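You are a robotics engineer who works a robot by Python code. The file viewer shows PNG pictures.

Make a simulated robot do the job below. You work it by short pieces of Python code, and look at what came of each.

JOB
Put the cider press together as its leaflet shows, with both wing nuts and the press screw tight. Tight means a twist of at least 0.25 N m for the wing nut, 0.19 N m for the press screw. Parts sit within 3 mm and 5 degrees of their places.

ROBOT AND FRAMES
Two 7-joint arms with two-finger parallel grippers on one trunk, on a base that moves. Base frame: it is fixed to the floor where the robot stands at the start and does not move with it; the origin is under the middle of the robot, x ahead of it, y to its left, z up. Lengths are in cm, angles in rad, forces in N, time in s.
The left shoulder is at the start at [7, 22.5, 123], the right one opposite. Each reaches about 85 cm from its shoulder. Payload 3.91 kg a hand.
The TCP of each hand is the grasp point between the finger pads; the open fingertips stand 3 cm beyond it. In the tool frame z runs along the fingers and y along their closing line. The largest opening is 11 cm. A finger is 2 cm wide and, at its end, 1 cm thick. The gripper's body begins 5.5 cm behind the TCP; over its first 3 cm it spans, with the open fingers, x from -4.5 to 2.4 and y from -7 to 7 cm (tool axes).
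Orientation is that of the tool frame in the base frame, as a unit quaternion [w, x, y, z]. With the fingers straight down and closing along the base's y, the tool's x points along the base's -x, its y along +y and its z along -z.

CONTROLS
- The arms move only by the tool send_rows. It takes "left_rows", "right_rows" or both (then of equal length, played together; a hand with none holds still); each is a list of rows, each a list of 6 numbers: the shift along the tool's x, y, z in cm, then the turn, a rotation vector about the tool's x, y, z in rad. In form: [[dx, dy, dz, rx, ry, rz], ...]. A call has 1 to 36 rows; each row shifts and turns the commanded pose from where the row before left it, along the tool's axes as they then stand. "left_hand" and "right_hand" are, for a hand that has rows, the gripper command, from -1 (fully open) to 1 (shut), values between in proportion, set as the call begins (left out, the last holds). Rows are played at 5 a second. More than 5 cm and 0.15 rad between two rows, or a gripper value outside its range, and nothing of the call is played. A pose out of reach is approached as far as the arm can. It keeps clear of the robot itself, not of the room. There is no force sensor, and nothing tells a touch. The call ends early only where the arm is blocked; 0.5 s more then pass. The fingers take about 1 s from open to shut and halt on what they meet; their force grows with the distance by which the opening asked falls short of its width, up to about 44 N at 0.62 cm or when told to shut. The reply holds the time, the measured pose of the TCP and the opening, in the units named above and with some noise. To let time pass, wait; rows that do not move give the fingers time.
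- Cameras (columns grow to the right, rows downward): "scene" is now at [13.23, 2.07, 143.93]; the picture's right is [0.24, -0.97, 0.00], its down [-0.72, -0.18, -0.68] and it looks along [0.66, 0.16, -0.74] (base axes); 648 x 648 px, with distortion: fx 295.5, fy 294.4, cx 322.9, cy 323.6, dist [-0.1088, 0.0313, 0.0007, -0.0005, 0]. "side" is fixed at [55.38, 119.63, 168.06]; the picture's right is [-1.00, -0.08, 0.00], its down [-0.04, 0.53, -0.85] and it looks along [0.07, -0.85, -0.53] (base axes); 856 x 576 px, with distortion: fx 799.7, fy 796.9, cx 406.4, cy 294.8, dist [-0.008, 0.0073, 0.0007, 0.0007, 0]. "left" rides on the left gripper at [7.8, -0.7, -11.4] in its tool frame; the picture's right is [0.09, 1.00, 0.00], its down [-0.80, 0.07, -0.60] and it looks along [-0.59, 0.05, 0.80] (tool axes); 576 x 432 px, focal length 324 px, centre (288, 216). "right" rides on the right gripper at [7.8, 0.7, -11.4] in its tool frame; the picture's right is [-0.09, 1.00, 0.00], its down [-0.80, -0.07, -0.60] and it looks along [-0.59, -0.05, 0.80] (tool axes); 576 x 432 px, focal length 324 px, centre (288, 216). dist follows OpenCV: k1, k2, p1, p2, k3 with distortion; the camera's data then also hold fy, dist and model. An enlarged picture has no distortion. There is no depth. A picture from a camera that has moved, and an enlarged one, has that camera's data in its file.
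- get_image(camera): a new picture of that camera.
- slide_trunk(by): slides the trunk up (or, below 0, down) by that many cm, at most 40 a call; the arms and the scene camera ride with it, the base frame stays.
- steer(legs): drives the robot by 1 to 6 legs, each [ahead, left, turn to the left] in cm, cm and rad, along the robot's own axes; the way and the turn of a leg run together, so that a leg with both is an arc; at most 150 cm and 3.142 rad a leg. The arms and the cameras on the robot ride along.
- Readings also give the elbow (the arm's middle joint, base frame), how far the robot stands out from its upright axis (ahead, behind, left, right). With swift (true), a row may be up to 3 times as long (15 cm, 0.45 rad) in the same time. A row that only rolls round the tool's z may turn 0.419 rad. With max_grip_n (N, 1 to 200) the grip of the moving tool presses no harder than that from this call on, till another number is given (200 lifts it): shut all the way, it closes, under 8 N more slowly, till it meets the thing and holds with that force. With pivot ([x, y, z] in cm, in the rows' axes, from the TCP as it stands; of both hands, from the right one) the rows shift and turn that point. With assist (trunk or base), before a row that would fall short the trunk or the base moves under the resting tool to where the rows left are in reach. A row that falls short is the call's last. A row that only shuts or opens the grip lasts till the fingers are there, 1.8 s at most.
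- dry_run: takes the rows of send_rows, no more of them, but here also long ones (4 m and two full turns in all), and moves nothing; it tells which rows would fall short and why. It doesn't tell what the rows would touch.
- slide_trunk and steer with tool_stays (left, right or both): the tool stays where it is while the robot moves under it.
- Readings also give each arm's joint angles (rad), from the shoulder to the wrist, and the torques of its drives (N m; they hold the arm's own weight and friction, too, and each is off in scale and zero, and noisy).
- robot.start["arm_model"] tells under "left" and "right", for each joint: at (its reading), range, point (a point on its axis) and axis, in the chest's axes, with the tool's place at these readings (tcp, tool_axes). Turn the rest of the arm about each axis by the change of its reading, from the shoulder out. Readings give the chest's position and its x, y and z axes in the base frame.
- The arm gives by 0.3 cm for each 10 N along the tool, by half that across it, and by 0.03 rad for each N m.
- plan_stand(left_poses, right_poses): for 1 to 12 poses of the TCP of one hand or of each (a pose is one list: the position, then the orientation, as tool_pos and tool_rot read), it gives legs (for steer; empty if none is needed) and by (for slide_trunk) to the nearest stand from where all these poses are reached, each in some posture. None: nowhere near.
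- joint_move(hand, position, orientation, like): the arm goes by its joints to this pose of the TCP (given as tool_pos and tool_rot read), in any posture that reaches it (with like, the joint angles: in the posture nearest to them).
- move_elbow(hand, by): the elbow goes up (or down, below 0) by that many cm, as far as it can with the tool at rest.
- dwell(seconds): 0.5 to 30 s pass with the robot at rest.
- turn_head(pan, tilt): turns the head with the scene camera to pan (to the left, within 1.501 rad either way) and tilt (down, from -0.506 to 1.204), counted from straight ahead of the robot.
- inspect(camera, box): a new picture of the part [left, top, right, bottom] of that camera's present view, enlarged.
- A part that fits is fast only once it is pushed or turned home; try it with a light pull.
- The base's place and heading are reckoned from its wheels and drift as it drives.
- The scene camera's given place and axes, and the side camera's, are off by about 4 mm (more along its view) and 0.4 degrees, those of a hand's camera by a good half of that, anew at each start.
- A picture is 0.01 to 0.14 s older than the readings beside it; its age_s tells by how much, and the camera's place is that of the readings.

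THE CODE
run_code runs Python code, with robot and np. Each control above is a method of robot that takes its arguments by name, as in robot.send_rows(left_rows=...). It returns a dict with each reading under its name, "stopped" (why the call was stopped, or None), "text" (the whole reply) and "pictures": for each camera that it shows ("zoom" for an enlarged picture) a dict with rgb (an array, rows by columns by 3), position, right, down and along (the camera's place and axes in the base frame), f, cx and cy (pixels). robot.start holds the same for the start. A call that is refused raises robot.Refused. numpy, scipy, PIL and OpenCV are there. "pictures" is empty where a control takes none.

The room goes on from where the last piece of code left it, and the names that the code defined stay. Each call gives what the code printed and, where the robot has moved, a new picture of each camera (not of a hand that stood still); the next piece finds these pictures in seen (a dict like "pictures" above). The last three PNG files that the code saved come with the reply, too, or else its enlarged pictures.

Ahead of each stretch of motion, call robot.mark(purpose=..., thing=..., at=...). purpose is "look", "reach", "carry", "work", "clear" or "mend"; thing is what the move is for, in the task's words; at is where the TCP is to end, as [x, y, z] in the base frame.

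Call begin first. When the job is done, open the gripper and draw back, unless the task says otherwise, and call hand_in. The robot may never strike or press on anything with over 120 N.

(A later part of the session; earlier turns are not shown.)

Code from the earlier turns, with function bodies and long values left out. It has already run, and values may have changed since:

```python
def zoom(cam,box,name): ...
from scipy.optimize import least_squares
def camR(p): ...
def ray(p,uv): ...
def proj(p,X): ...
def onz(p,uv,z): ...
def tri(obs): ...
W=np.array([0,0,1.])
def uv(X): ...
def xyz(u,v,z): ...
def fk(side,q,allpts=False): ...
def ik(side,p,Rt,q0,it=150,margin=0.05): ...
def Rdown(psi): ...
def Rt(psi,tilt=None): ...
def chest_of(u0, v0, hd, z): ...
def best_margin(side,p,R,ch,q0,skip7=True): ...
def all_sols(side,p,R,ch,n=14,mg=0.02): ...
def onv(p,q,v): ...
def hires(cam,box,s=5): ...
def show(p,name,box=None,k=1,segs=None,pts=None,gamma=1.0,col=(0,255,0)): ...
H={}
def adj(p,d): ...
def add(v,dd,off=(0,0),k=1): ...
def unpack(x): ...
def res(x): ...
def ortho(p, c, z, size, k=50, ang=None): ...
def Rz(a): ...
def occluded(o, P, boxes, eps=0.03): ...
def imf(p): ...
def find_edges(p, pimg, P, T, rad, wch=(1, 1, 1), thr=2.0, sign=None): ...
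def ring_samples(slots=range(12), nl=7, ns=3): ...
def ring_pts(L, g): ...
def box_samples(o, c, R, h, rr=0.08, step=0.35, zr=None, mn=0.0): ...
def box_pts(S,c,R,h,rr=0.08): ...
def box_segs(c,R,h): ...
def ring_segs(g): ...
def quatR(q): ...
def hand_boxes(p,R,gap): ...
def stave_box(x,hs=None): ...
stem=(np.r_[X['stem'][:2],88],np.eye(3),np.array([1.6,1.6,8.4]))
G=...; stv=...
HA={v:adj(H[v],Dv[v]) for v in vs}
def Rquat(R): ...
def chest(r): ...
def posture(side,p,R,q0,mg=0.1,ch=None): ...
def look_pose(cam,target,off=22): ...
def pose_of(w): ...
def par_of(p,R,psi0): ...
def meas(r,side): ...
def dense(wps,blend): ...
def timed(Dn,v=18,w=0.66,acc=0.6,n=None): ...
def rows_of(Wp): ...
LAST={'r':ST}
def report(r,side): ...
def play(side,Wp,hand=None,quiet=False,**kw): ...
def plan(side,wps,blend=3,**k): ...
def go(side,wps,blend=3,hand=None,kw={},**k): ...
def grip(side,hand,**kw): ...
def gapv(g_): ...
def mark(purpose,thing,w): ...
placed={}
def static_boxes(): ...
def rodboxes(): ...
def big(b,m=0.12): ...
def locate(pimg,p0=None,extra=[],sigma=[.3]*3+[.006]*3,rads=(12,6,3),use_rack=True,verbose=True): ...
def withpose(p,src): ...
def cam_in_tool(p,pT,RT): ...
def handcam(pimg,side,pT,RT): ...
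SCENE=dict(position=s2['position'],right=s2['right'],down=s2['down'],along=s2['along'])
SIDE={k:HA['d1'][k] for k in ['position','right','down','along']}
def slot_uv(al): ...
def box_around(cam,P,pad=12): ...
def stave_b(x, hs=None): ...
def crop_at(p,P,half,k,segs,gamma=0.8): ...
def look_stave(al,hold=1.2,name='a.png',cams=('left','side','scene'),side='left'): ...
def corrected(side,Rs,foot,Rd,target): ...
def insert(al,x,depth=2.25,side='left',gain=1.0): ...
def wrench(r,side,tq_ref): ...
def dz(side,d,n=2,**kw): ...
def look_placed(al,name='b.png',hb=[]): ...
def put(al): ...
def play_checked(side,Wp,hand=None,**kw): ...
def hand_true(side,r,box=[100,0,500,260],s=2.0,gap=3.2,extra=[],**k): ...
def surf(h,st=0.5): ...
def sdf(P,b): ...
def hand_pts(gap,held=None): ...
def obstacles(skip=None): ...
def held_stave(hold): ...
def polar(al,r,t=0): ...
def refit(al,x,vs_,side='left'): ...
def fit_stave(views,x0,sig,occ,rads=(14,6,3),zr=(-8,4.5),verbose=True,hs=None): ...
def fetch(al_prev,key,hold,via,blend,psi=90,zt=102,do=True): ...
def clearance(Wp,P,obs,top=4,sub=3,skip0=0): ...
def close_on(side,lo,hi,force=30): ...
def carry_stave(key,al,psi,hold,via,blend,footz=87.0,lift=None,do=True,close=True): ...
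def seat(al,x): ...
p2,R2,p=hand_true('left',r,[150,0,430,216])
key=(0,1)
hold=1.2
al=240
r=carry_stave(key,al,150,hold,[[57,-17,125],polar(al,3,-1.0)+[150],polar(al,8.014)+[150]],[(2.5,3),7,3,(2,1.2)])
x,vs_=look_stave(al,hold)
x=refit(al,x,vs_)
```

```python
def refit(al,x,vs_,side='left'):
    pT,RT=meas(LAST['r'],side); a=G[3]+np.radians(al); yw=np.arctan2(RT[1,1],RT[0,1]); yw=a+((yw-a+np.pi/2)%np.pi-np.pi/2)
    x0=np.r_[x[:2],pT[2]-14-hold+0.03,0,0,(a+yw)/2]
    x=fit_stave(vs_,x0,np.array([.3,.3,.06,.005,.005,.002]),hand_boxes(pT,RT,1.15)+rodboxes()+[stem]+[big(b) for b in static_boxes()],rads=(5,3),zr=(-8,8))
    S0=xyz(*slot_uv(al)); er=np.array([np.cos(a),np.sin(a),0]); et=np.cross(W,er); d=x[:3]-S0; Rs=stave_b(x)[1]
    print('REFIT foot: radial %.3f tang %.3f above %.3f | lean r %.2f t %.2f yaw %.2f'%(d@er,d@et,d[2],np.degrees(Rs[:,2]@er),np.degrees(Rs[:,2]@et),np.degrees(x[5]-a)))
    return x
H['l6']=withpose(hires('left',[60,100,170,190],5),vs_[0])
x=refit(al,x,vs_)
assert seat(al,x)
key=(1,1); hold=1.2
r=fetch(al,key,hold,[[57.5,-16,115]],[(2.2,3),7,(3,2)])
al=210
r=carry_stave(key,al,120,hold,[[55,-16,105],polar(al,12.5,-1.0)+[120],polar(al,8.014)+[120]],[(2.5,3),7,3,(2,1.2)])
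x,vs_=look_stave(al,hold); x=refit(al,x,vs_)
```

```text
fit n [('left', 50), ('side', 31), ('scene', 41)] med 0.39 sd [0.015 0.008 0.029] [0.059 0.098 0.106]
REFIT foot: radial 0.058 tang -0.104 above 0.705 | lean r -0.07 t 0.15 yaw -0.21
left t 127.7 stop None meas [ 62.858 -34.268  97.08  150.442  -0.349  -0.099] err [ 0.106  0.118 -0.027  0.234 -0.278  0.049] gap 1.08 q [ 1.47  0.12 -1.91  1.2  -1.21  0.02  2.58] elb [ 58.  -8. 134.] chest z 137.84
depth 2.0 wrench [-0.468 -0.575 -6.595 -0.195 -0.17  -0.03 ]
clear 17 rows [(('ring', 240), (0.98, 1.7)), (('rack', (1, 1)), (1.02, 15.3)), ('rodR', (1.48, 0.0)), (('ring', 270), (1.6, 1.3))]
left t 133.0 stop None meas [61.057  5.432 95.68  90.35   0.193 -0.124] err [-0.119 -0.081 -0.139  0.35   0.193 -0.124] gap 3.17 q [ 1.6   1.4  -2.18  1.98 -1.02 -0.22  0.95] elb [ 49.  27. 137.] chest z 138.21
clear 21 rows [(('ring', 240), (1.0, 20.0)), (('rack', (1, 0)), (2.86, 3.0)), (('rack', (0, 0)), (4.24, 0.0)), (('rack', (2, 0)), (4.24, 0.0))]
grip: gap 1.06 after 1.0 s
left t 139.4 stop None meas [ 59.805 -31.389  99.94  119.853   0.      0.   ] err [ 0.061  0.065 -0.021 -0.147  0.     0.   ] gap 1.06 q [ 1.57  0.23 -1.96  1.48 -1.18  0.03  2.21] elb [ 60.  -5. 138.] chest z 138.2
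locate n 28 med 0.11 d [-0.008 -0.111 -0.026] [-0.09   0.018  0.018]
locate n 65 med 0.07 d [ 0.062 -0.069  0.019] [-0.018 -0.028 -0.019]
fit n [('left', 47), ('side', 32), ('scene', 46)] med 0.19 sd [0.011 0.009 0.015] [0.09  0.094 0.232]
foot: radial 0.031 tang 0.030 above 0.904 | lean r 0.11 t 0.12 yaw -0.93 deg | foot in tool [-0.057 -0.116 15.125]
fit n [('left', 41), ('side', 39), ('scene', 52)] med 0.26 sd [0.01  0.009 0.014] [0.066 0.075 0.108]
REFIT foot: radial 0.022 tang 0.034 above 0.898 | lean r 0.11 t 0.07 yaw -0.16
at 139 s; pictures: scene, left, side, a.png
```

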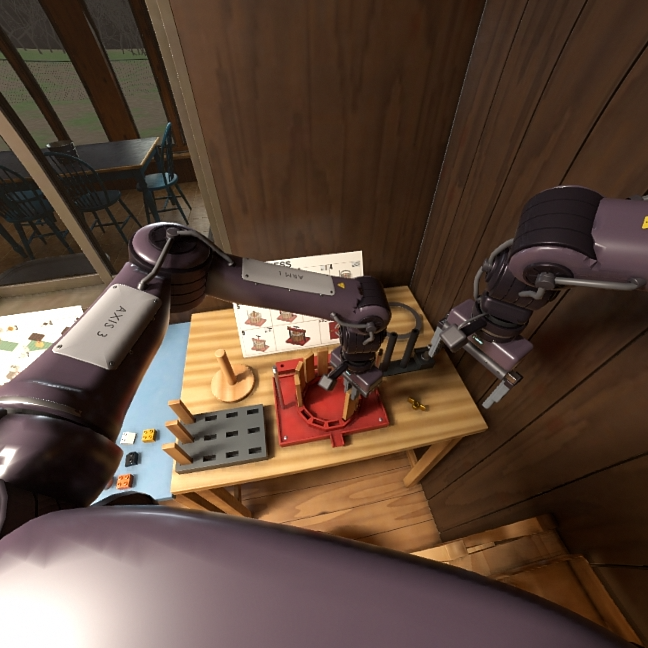

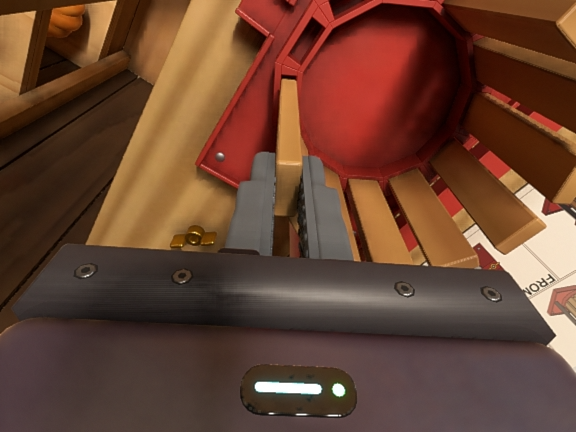

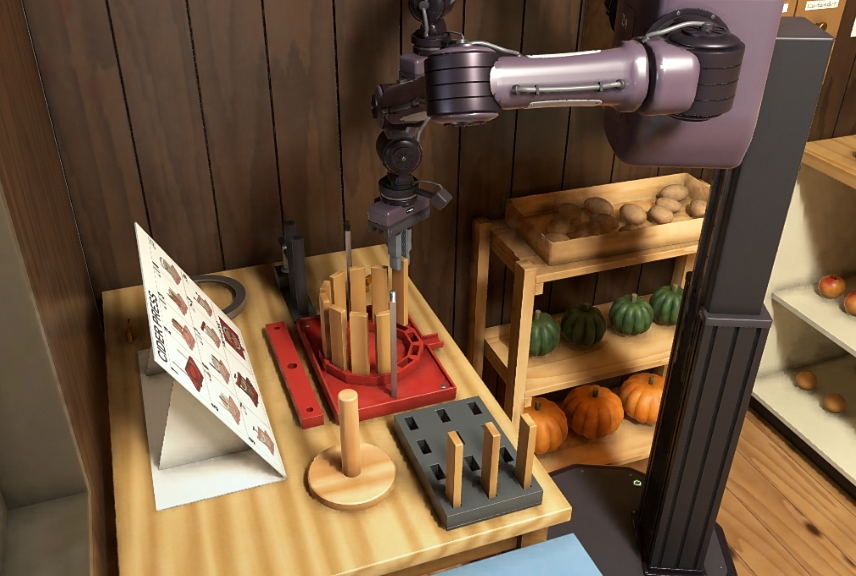

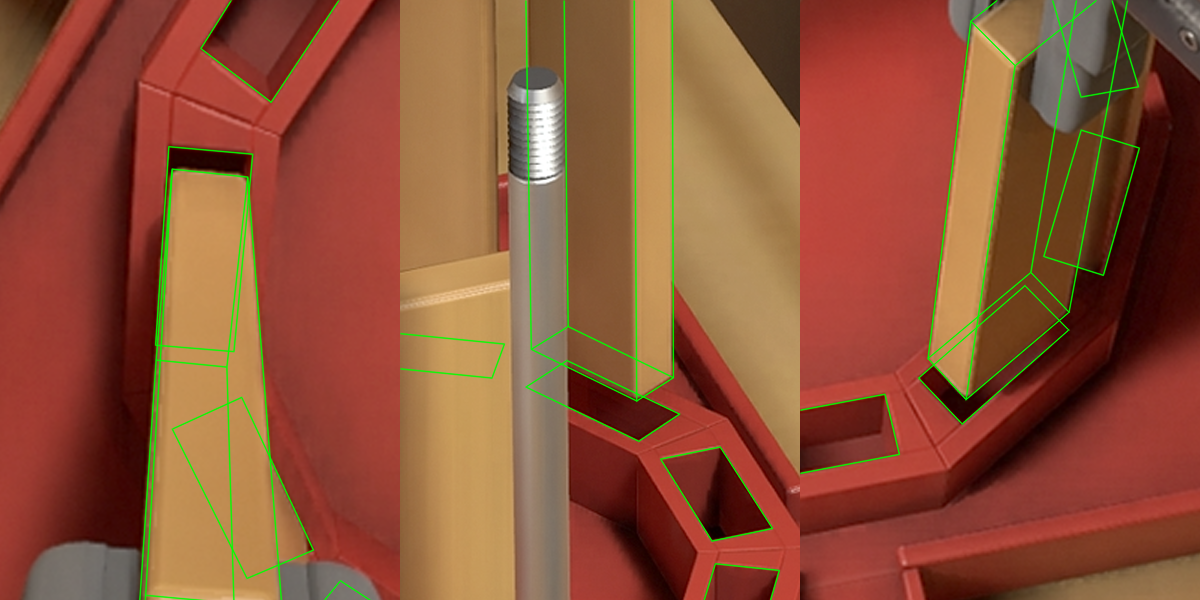

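```python
def poly_pts(ap,z=None,n=7):
    k,t=np.meshgrid(np.arange(12),np.linspace(-.8,.8,n)); k=k.ravel();t=t.ravel(); a=G[3]+k*np.pi/6
    er=np.c_[np.cos(a),np.sin(a),0*a]; et=np.c_[-np.sin(a),np.cos(a),0*a]
    return np.r_[G[:2],G[2] if z is None else z]+er*ap+et*(t*ap*np.tan(np.pi/12))[:,None],et
AP=[]
for ap in (9.16,6.98):
    o=[]
    for v in ['l1','d1','r1','s1']:
        p=HA[v]; P,T=poly_pts(ap); ok,q,n=find_edges(p,p,P,T,4,(1,.3,.3),thr=4); P2,_=poly_pts(ap+0.1)
        d=((q-proj(p,P))*n).sum(1)/((proj(p,P2)-proj(p,P))*n).sum(1)*0.1; o+=list(d[ok])
    print(ap+np.median(o),np.percentile(o,[25,75]),len(o)); AP.append(ap+np.median(o))
def locate(pimg,p0=None,extra=[],sigma=[.3]*3+[.006]*3,rads=(12,6,3),use_rack=True,verbose=True):
    p0=pimg if p0 is None else p0
    d=np.zeros(6); free=[k for k in range(12) if k not in placed]
    for rad in rads:
        p=adj(p0,d); o=p['position']; sb=static_boxes(); occ=rodboxes()+([stem] if stem is not None else [])+extra
        L=[poly_pts(a) for a in AP]+([ring_pts(ring_samples(free),G)] if free else [])
        P=np.concatenate([l[0] for l in L]);T=np.concatenate([l[1] for l in L])
        m=~occluded(o,P,occ+[big(b) for b in sb])&((P-o)@camR(p)[2]>3); PP=[];Q=[];N=[]
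        if m.any():
            ok,q,n=find_edges(p,pimg,P[m],T[m],rad,(1,.3,.3),thr=3); PP=[P[m][ok]];Q=[q[ok]];N=[n[ok]]
        if use_rack:
          for i,b in enumerate(sb[:len(stv)]):
            S_=box_samples(o,*b,step=0.5,zr=(-4,8)); P,T=box_pts(S_,*b); m=~occluded(o,P,occ+[big(c) for j,c in enumerate(sb) if j!=i])&((P-o)@camR(p)[2]>3)
            if m.any():
                ok,q,n=find_edges(p,pimg,P[m],T[m],rad,thr=5); PP.append(P[m][ok]);Q.append(q[ok]);N.append(n[ok])
        PP,Q,N=map(np.concatenate,(PP,Q,N)); c=max(.7,rad/5)
        def f(d):
            e=((proj(adj(p0,d),PP).reshape(-1,2)-Q)*N).sum(1); return np.r_[np.sign(e)*c*np.sqrt(np.log1p((e/c)**2)),d/sigma]
        s=least_squares(f,d,x_scale='jac'); d=s.x
    if verbose: print('locate n',len(PP),'med',np.median(np.abs(s.fun)).round(2),'d',d[:3],np.degrees(d[3:]))
    return adj(p0,d)
assert seat(al,x)
key=(0,0); hold=1.2
r=fetch(al,key,hold,[[56.5,-16,108]],[(2.2,3),7,(3,2)])
al=180
r=carry_stave(key,al,90,hold,[[56.5,-22,90],polar(al,8.014)+[90]],[(2.5,3),3,(2,1.2)])
x,vs_=look_stave(al,hold); x=refit(al,x,vs_)
```

```text
9.178710213663633 [0.015 0.024] 286
6.9442291960787506 [-0.043 -0.029] 284
left t 141.0 stop None meas [ 59.816 -31.46   97.06  119.853  -0.109   0.035] err [ 0.055 -0.077  0.147 -0.312 -0.218  0.105] gap 1.06 q [ 1.52  0.21 -1.99  1.42 -1.14  0.    2.18] elb [ 59.  -5. 136.] chest z 138.28
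depth 1.98 wrench [-0.312 -1.269 -7.252  0.024 -0.151  0.045]
clear 18 rows [(('ring', 210), (0.97, 0.0)), (('rack', (0, 0)), (1.02, 18.0)), (('ring', 240), (1.66, 0.0)), (('rack', (1, 0)), (1.83, 18.0))]
left t 146.7 stop None meas [55.668 11.368 95.87  89.937  0.221  0.13 ] err [-0.002  0.038  0.055 -0.063  0.221  0.13 ] gap 3.18 q [ 1.61  1.7  -2.24  2.1  -1.01 -0.31  0.74] elb [ 41.  31. 137.] chest z 138.38
clear 20 rows [(('ring', 210), (1.0, 19.0)), (('rack', (1, 0)), (2.78, 0.0)), (('ring', 240), (4.89, 20.0)), ('rodL', (6.38, 14.0))]
grip: gap 1.08 after 0.8 s
left t 152.5 stop None meas [ 58.723 -27.527  99.96   90.095   0.      0.   ] err [ 0.053 -0.08  -0.001  0.095  0.     0.   ] gap 1.08 q [ 1.54  0.38 -1.91  1.65 -1.22 -0.06  1.69] elb [ 60.  -1. 136.] chest z 138.19
locate n 79 med 0.14 d [-0.044 -0.042 -0.122] [ 0.05   0.223 -0.067]
locate n 112 med 0.07 d [ 0.043 -0.063 -0.027] [-0.026 -0.009 -0.018]
fit n [('left', 45), ('side', 51), ('scene', 47)] med 0.24 sd [0.007 0.011 0.016] [0.108 0.069 0.198]
foot: radial 0.124 tang 0.010 above 0.793 | lean r -0.18 t -0.10 yaw 0.23 deg | foot in tool [ 0.071 -0.177 15.256]
fit n [('left', 55), ('side', 58), ('scene', 43)] med 0.33 sd [0.007 0.01  0.015] [0.094 0.054 0.101]
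REFIT foot: radial 0.124 tang 0.006 above 0.792 | lean r -0.14 t -0.06 yaw 0.08
at 153 s; pictures: scene, left, side, a.png
```

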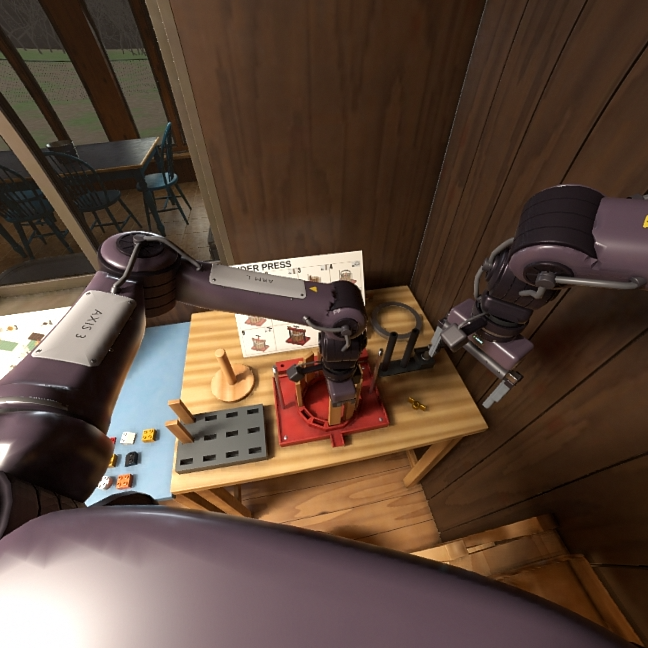

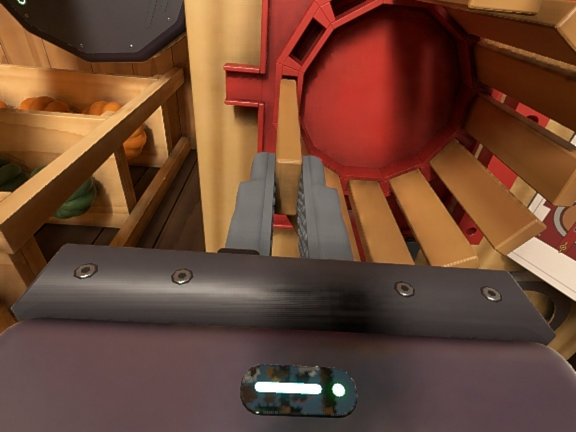

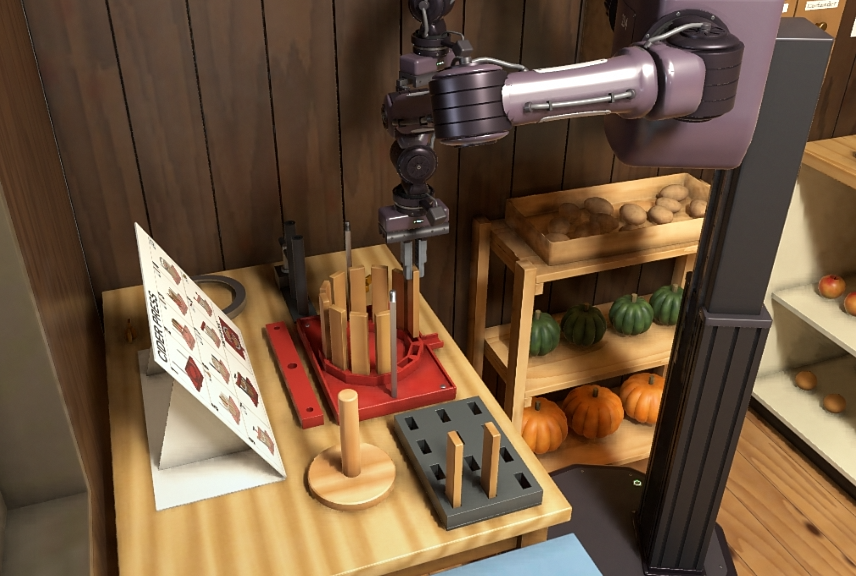

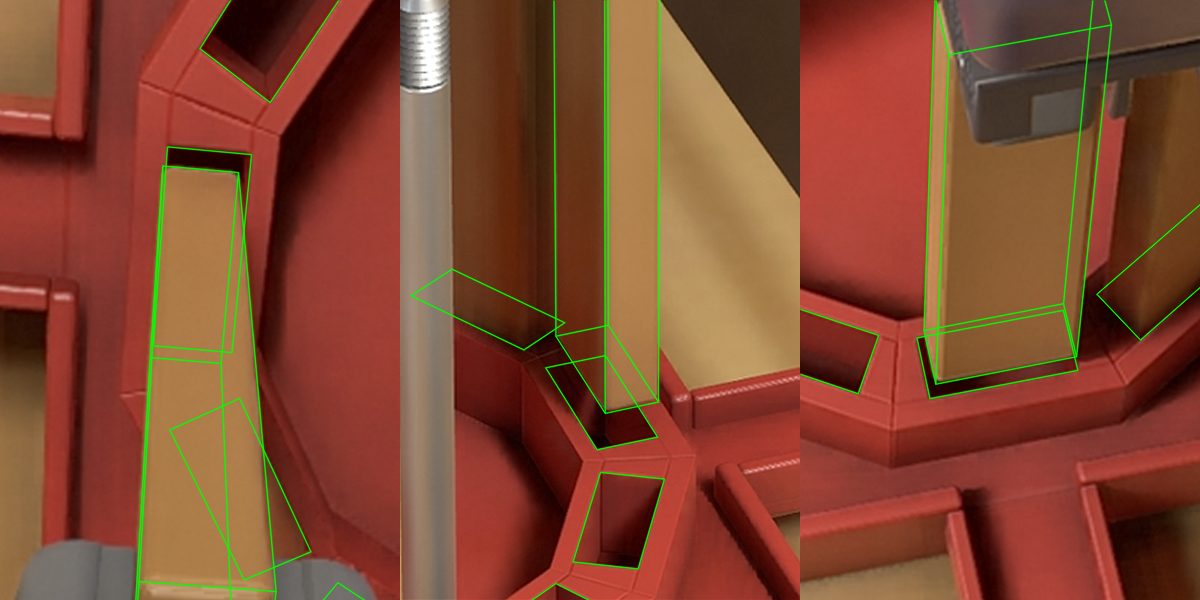

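```python
assert seat(al,x)
key=(1,0); hold=1.2
r=fetch(al,key,hold,[[58.5,-12,90]],[(2.2,3),7,(3,2)])
al=150
r=carry_stave(key,al,60,hold,[[58.3,-18,62],polar(al,8.014)+[60]],[(2.5,3),4,(2,1.2)])
x,vs_=look_stave(al,hold); x=refit(al,x,vs_)
```

```text
left t 154.1 stop None meas [ 58.607 -27.518  97.31   90.095  -0.351   0.09 ] err [-0.149 -0.061  0.29   0.18  -0.209  0.027] gap 1.08 q [ 1.48  0.35 -1.94  1.59 -1.18 -0.1   1.66] elb [ 60.  -1. 135.] chest z 138.11
depth 1.86 wrench [ 1.311 -3.778 -7.079  0.907  0.194 -0.018]
clear 17 rows [(('ring', 180), (0.93, 0.3)), (('rack', (1, 0)), (1.02, 15.3)), (('ring', 210), (1.65, 0.0)), (('rack', (2, 0)), (1.83, 17.0))]
left t 159.3 stop None meas [61.122 11.288 95.68  89.84   0.034 -0.158] err [-0.054 -0.035 -0.138 -0.16   0.034 -0.158] gap 3.16 q [ 1.49  1.57 -2.07  1.94 -1.02 -0.2   0.74] elb [ 45.  30. 137.] chest z 138.34
clear 18 rows [(('ring', 180), (1.0, 17.0)), (('rack', (2, 0)), (2.79, 0.0)), (('ring', 90), (4.73, 15.3)), (('ring', 210), (4.89, 18.0))]
grip: gap 1.09 after 1.0 s
left t 165.0 stop None meas [ 59.753 -23.635  99.9    60.17   -0.077   0.085] err [ 0.009 -0.195 -0.061  0.17  -0.077  0.085] gap 1.09 q [ 1.53  0.5  -1.91  1.72 -1.22 -0.09  1.11] elb [ 61.   3. 136.] chest z 138.07
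locate n 62 med 0.16 d [ 0.058 -0.063 -0.112] [ 0.058  0.066 -0.022]
locate n 69 med 0.12 d [ 0.104 -0.036 -0.05 ] [-0.007 -0.021 -0.01 ]
fit n [('left', 36), ('side', 32), ('scene', 44)] med 0.24 sd [0.008 0.013 0.024] [0.13  0.073 0.217]
foot: radial -0.146 tang 0.087 above 0.838 | lean r 0.15 t 0.09 yaw 0.64 deg | foot in tool [ 0.056  0.02  15.151]
fit n [('left', 46), ('side', 41), ('scene', 48)] med 0.28 sd [0.006 0.012 0.019] [0.102 0.05  0.1  ]
REFIT foot: radial -0.149 tang 0.080 above 0.829 | lean r 0.04 t 0.10 yaw 0.05
at 165 s; pictures: scene, left, side, a.png
```

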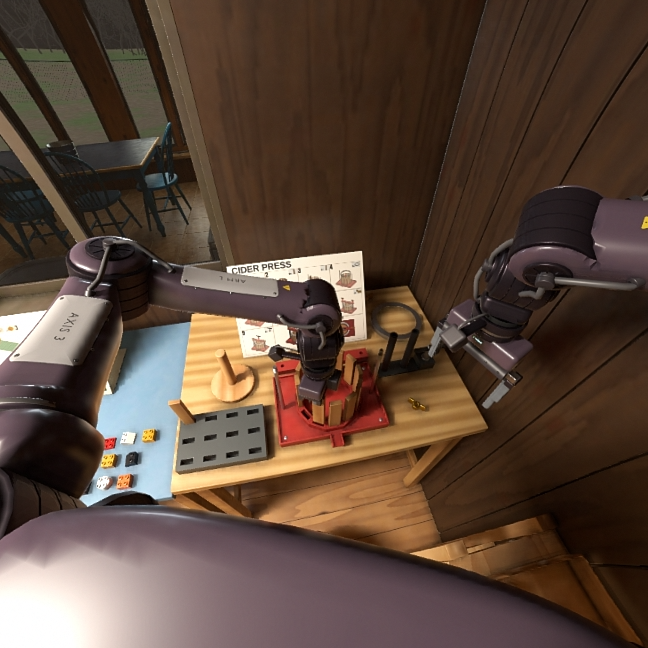

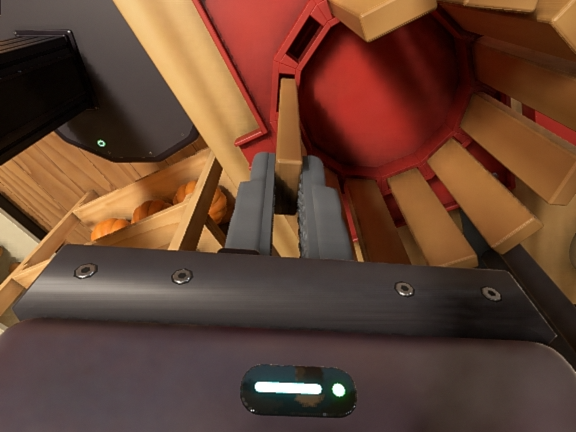

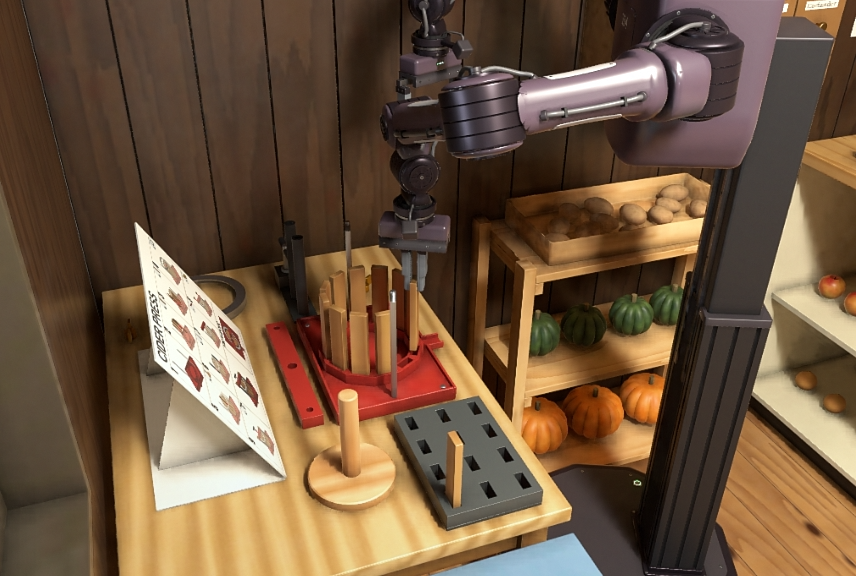

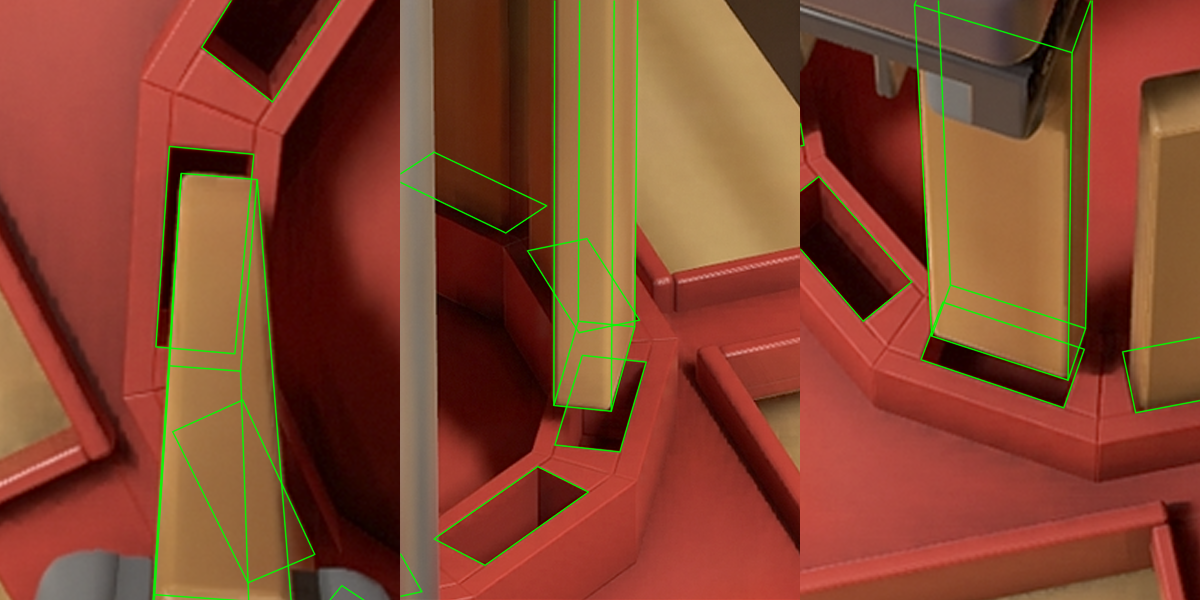

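```python
assert seat(al,x)
key=(2,0); hold=1.2
r=fetch(al,key,hold,[[59,-11,70]],[(2.2,3),7,(3,2)])
al=120
r=carry_stave(key,al,30,hold,[[58,-9,35],polar(al,13.5)+[30],polar(al,8.014)+[30]],[(2.5,3),4,2.5,(2,1.2)])
x,vs_=look_stave(al,hold); x=refit(al,x,vs_)
```

```text
left t 166.6 stop None meas [ 59.664 -23.299  97.24   60.17   -0.239   0.092] err [-0.012 -0.02   0.258  0.217 -0.277  0.19 ] gap 1.09 q [ 1.47  0.49 -1.93  1.68 -1.17 -0.13  1.08] elb [ 61.   3. 135.] chest z 138.3
depth 1.83 wrench [-0.949 -0.926 -7.236  0.168 -0.226  0.075]
clear 16 rows [(('ring', 150), (0.88, 0.0)), (('rack', (2, 0)), (1.02, 14.3)), (('ring', 180), (1.63, 0.0)), ('rodL', (3.31, 5.3))]
left t 171.8 stop None meas [66.725 11.294 95.71  89.682  0.192 -0.125] err [ 0.033 -0.035 -0.111 -0.318  0.192 -0.125] gap 3.2 q [ 1.44  1.44 -1.98  1.75 -1.04 -0.1   0.7 ] elb [ 48.  27. 137.] chest z 138.53
clear 18 rows [(('ring', 90), (1.0, 17.0)), (('ring', 150), (1.0, 17.0)), ('rodL', (4.11, 18.0)), (('ring', 60), (4.89, 18.0))]
grip: gap 1.06 after 0.7 s
left t 177.3 stop None meas [ 62.651 -20.612  99.67   29.959   0.105  -0.204] err [-0.027 -0.106 -0.291 -0.041  0.105 -0.204] gap 1.06 q [ 1.54  0.6  -1.93  1.71 -1.2  -0.08  0.48] elb [ 61.   6. 137.] chest z 138.37
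locate n 31 med 0.08 d [ 0.008  0.013 -0.007] [ 0.027 -0.013  0.018]
locate n 51 med 0.3 d [ 0.107 -0.011 -0.015] [-0.003 -0.034 -0.006]
fit n [('left', 27), ('side', 32), ('scene', 44)] med 0.33 sd [0.011 0.016 0.015] [0.142 0.099 0.26 ]
foot: radial -0.014 tang -0.094 above 0.721 | lean r -0.26 t 0.35 yaw -0.21 deg | foot in tool [ 0.223 -0.036 15.037]
fit n [('left', 33), ('side', 29), ('scene', 47)] med 0.34 sd [0.009 0.012 0.018] [0.102 0.075 0.106]
REFIT foot: radial -0.023 tang -0.075 above 0.694 | lean r -0.18 t 0.20 yaw -0.03
at 177 s; pictures: scene, left, side, a.png
```

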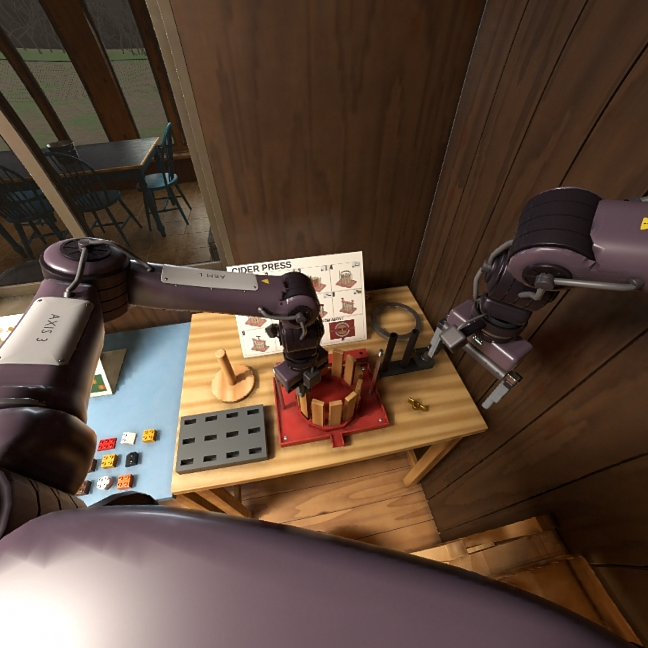

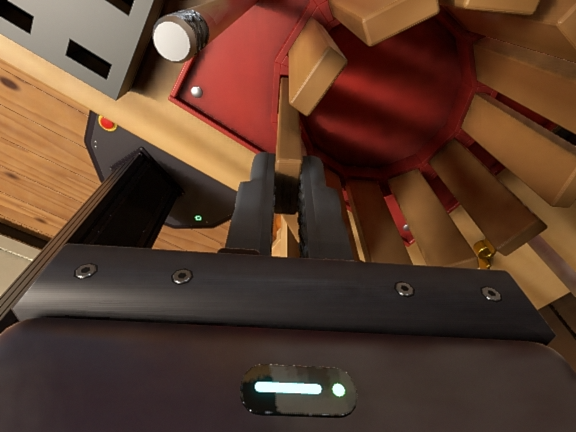

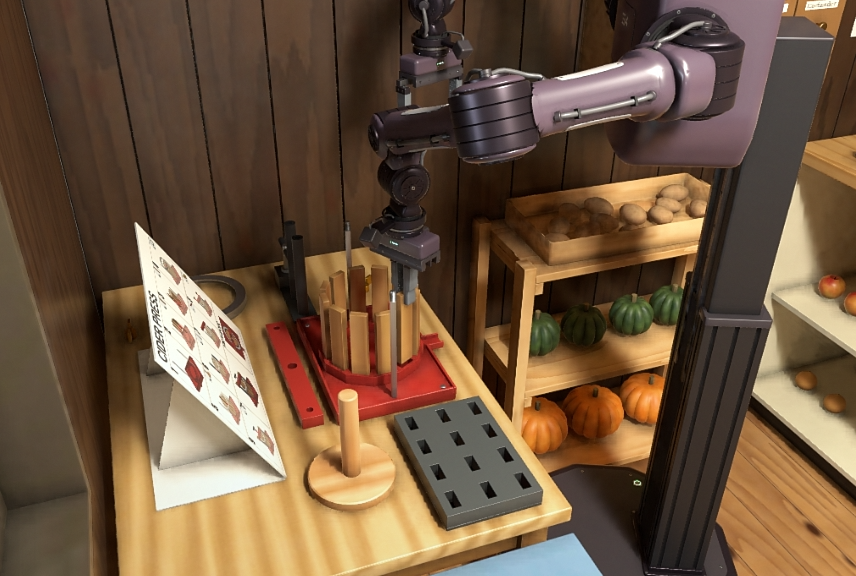

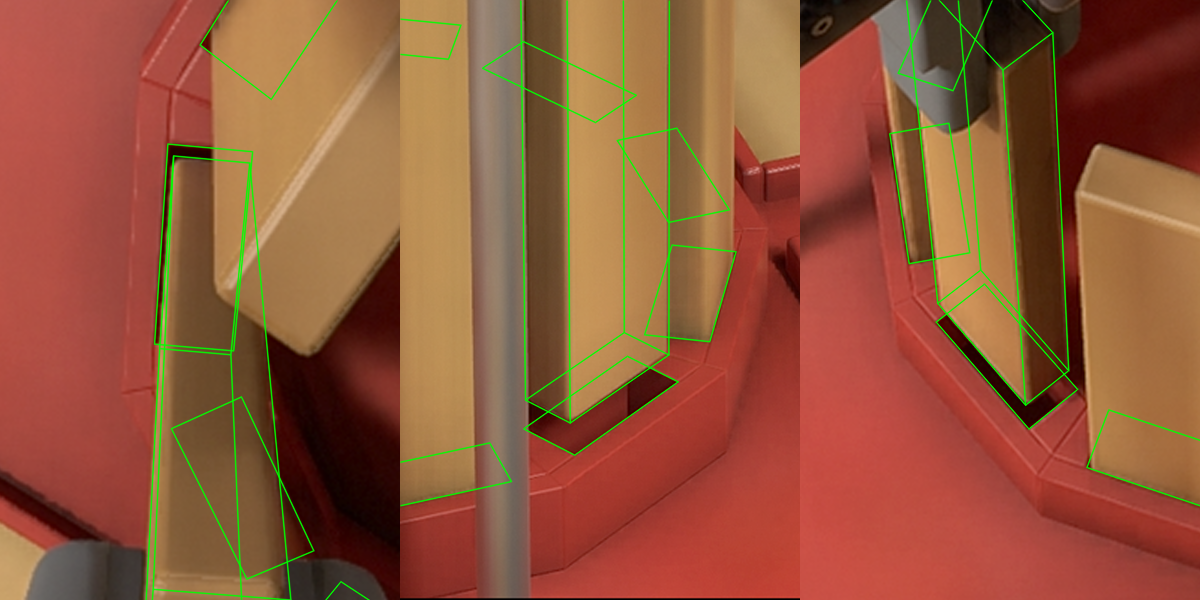

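```python
assert seat(al,x)
pT,RT=meas(LAST['r'],'left')
ps=hires('scene',[300,280,460,450],6); H['s3']=locate(ps,withpose(ps,SCENE),extra=hand_boxes(pT,RT,1.15),sigma=[.1,.1,.3]+[.0005]*3)
H['d3']=withpose(hires('side',[100,205,400,360],6),SIDE)
show(H['s3'],'a.png',[300,0,1000,700],k=1.6,gamma=.6); show(H['d3'],'b.png',[0,250,1000,900],gamma=.6,k=1.2); show(H['d3'],'c.png',[900,0,1700,750],gamma=.6,k=1.3)
print(H['s3']['rgb'].shape,H['d3']['rgb'].shape)
```

```text
left t 178.7 stop None meas [ 62.611 -20.506  97.15   29.959   0.105  -0.204] err [-0.012 -0.05   0.033 -0.07   0.282 -0.007] gap 1.06 q [ 1.49  0.58 -1.95  1.66 -1.15 -0.1   0.45] elb [ 61.   6. 136.] chest z 138.38
depth 1.83 wrench [ 0.574 -1.753 -5.463  0.456  0.105  0.012]
locate n 65 med 0.34 d [ 0.032 -0.001  0.184] [-0.001 -0.004  0.001]
(1028, 966, 3) (929, 1796, 3)
at 179 s; pictures: scene, left, side, a.png, b.png, c.png
```

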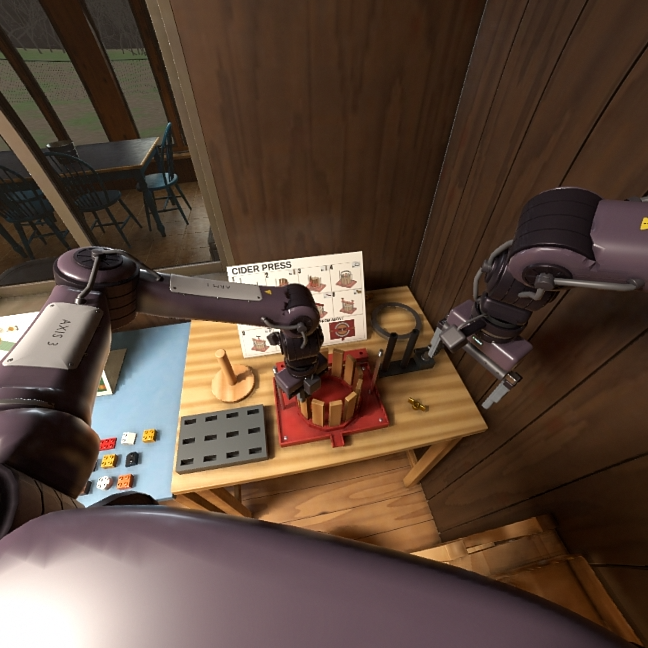

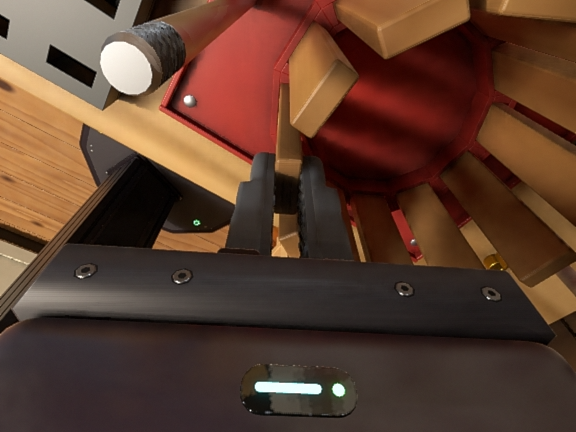

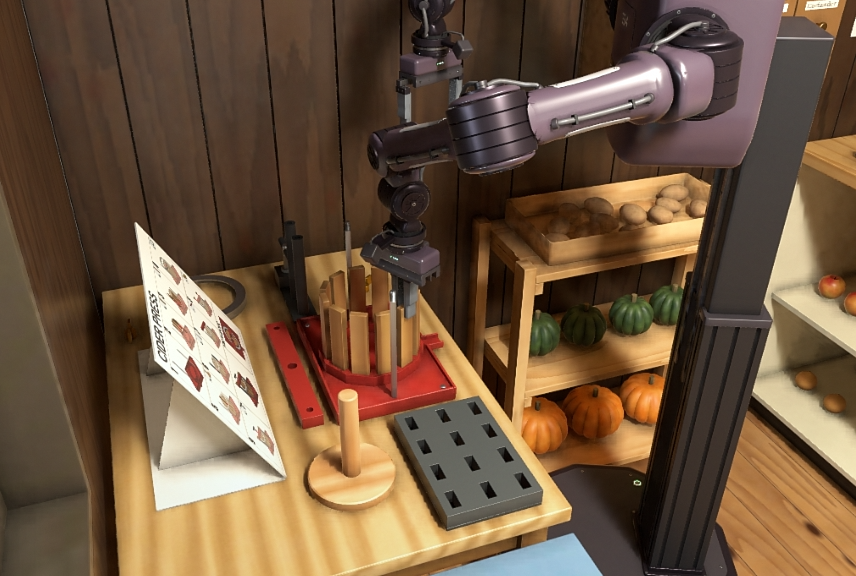

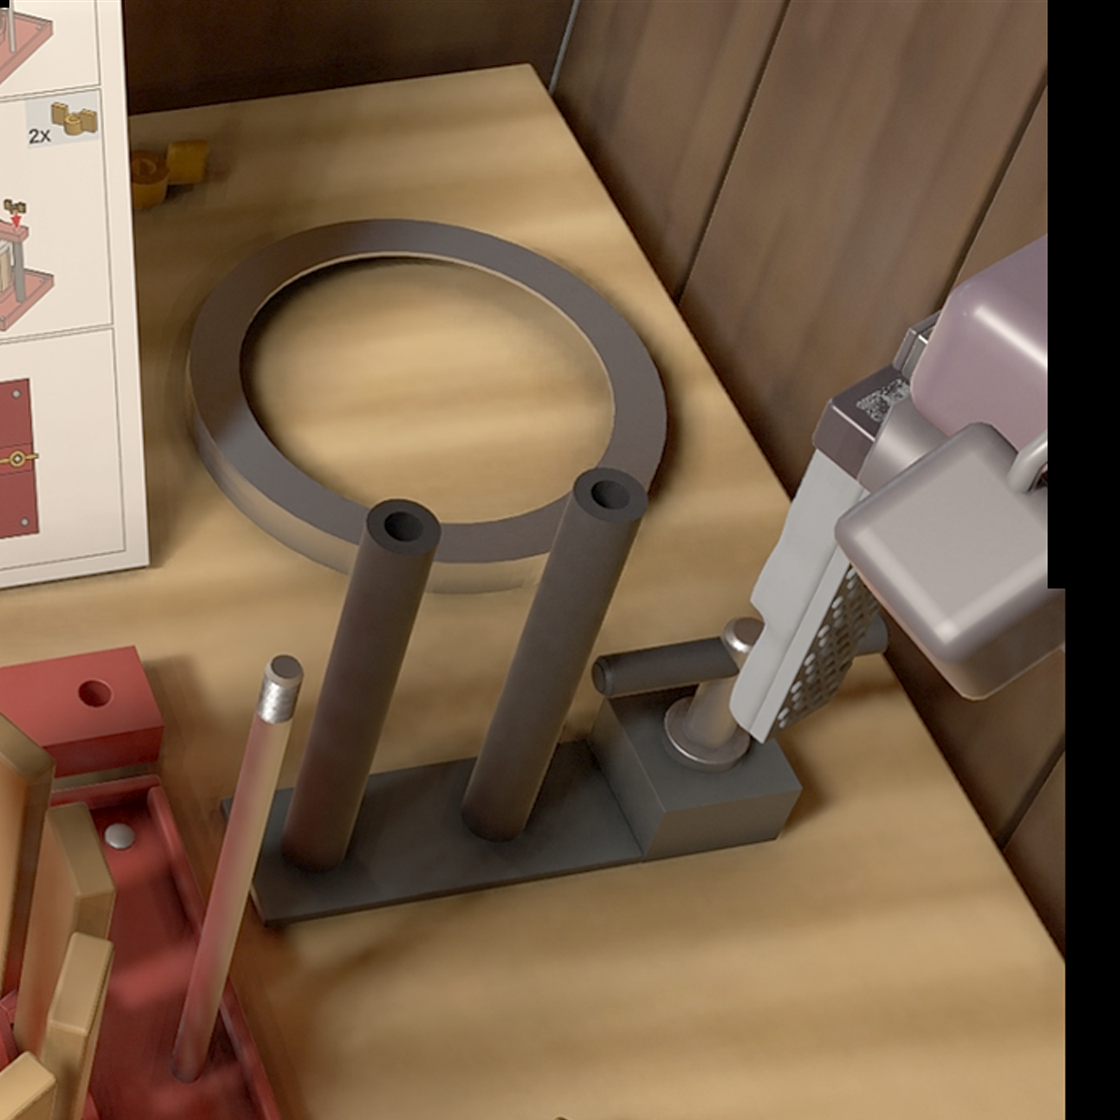

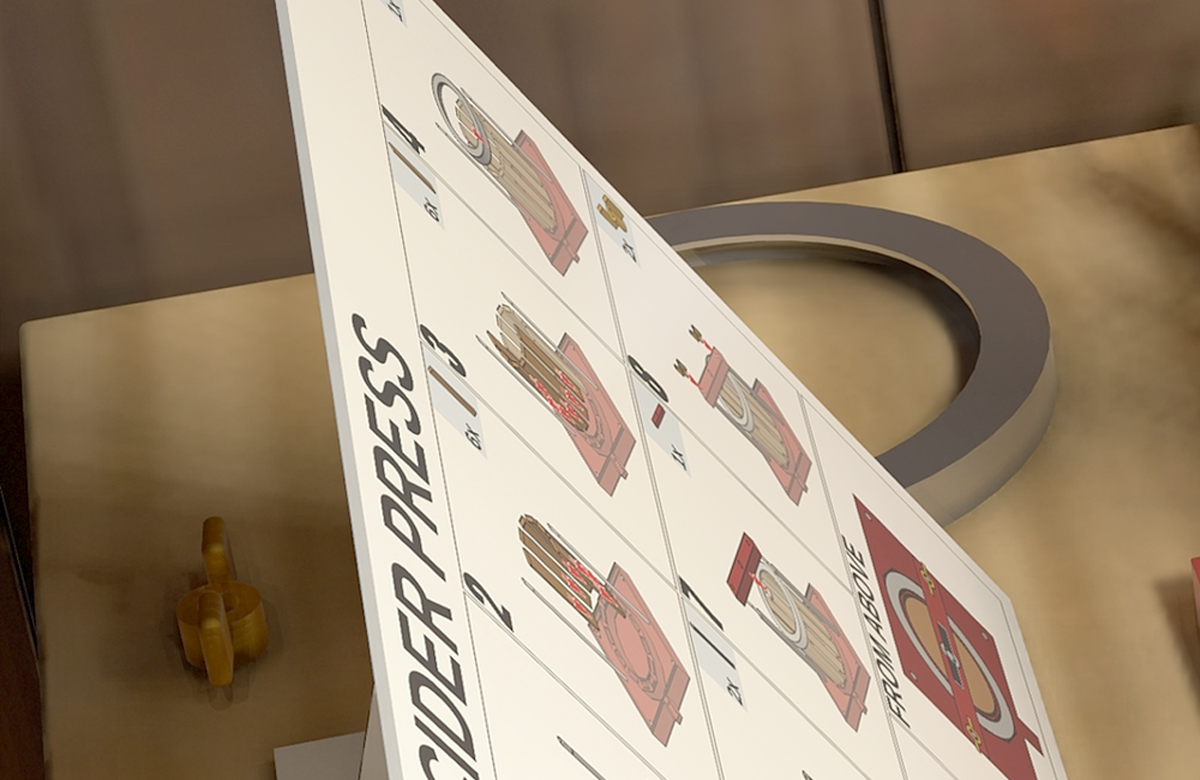

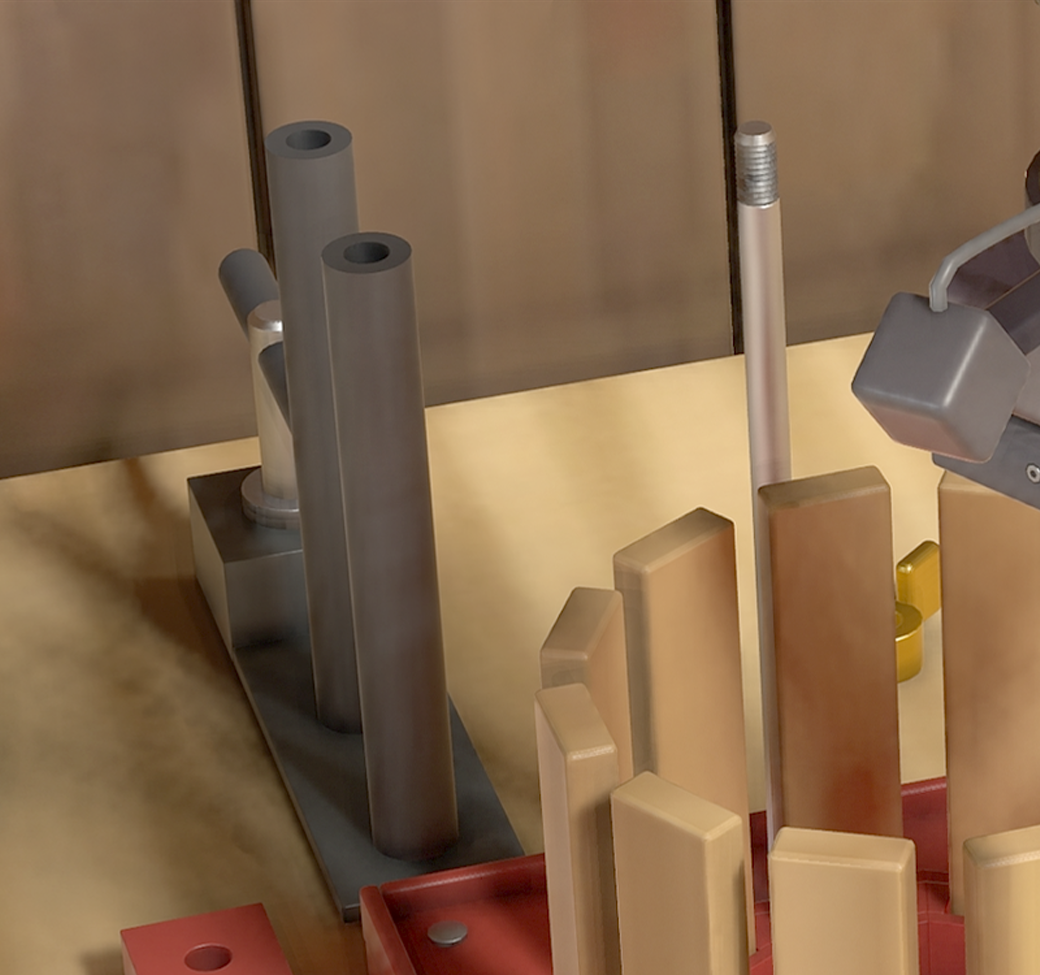

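```python
fa=lambda q:np.array(q)/1.6+(300,0); fb=lambda q:np.array(q)/1.2+(0,250); fc=lambda q:np.array(q)/1.3+(900,0)
PT={}
for n,a,b in [('slvA',(403,526),fc((366,252))),('slvB',(610,494),fc((309,139))),('rodR',(284,668),fc((755,127))),('screw',(744,632),fc((268,313))),('nutF',(149,168),fb((222,601))),('wingF',(204,143),fb((213,520))),('leafBR',(149,564),fb((1012,600))),('tFR',(530,65),fb((22,323))),('barL',(602,676),fc((272,362))),('blk',(668,811),None)]:
    if b is None: continue
    P,e=tri([(H['s3'],fa(a)),(H['d3'],b)]); PT[n]=uv(P); print(n,uv(P),np.round(e[0],3))
def circ(c,r,z,n=90,a0=0,a1=2*np.pi):
    a=np.linspace(a0,a1,n,endpoint=False); return np.c_[c[0]+r*np.cos(a),c[1]+r*np.sin(a),np.full(n,z)],np.c_[-np.sin(a),np.cos(a),0*a]
def circ_segs(c,r,z,n=72):
    P,_=circ(c,r,z,n); return [(P[i],P[(i+1)%n]) for i in range(n)]
def fit_curves(views,model,x0,sig,occ=[],rads=(10,5,3),thr=3,verbose=True,wch=(1,1,1)):
    # model(x,view)-> P,T (fixed count)
    x=np.array(x0,float); x0=x.copy(); sig=np.array(sig,float)
    for rad in rads:
        M=[]
        for p in views:
            P,T=model(x,p); ok,q,n=find_edges(p,p,P,T,rad,wch,thr); ok&=~occluded(p['position'],P,occ)&((P-p['position'])@camR(p)[2]>3); M.append((p,ok,q[ok],n[ok]))
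        c=max(.7,rad/5)
        def f(x):
            e=np.concatenate([((proj(p,model(x,p)[0])[ok]-q)*n).sum(1) for p,ok,q,n in M]); return np.r_[np.sign(e)*c*np.sqrt(np.log1p((e/c)**2)),(x-x0)/sig]
        s=least_squares(f,x,x_scale='jac'); x=s.x
    if verbose: print('curves n',[int(m[1].sum()) for m in M],'med',np.median(np.abs(s.fun)).round(2),'sd',np.sqrt(np.diag(np.linalg.inv(s.jac.T@s.jac))))
    return x
pts=onz(H['s3'],[fa(q) for q in [(190,365),(400,219),(666,410),(470,562),(260,500),(560,275)]],81.5)
s=least_squares(lambda x:np.linalg.norm(pts[:,:2]-x[:2],axis=1)-x[2],[*pts.mean(0)[:2],9]); print(s.x,s.fun)
def hoop_model(x,p):
    a=circ(x,x[3],x[2]);b=circ(x,x[4],x[2]); return np.r_[a[0],b[0]],np.r_[a[1],b[1]]
xh=fit_curves([H['s3'],H['d3']],hoop_model,[s.x[0],s.x[1],81.5,s.x[2],7.2],[1,1,1,1,1],rads=(14,6,3)); print(uv(xh[:3]),xh[3:])
sg=circ_segs(xh,xh[3],xh[2])+circ_segs(xh,xh[4],xh[2])+circ_segs(xh,xh[3],79.95)
show(H['s3'],'a.png',[380,100,760,400],k=2.6,gamma=.6,segs=sg); show(H['d3'],'b.png',[500,380,900,720],gamma=.6,k=2.5,segs=sg)
```

```text
slvA [ 74.693 -47.398  97.579] 0.037
slvB [ 74.677 -53.894  97.595] 0.024
rodR [ 66.652 -40.168 102.977] 0.062
screw [ 74.878 -60.812  89.085] 0.131
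nutF [107.773 -51.454  81.293] 0.007
wingF [107.658 -53.687  82.46 ] 0.033
leafBR [ 87.678 -45.487  80.515] 0.005
tFR [112.592 -70.756  79.864] 0.057
barL [ 74.999 -56.259  89.215] 1.098
[109.344 -14.365   9.127] [-0.117  0.152  0.171 -0.144  0.164 -0.226]
curves n [137, 71] med 0.28 sd [0.01  0.01  0.013 0.008 0.008]
[ 93.593 -58.325  81.675] [9.15 7.18]
at 179 s; pictures: a.png, b.png
```

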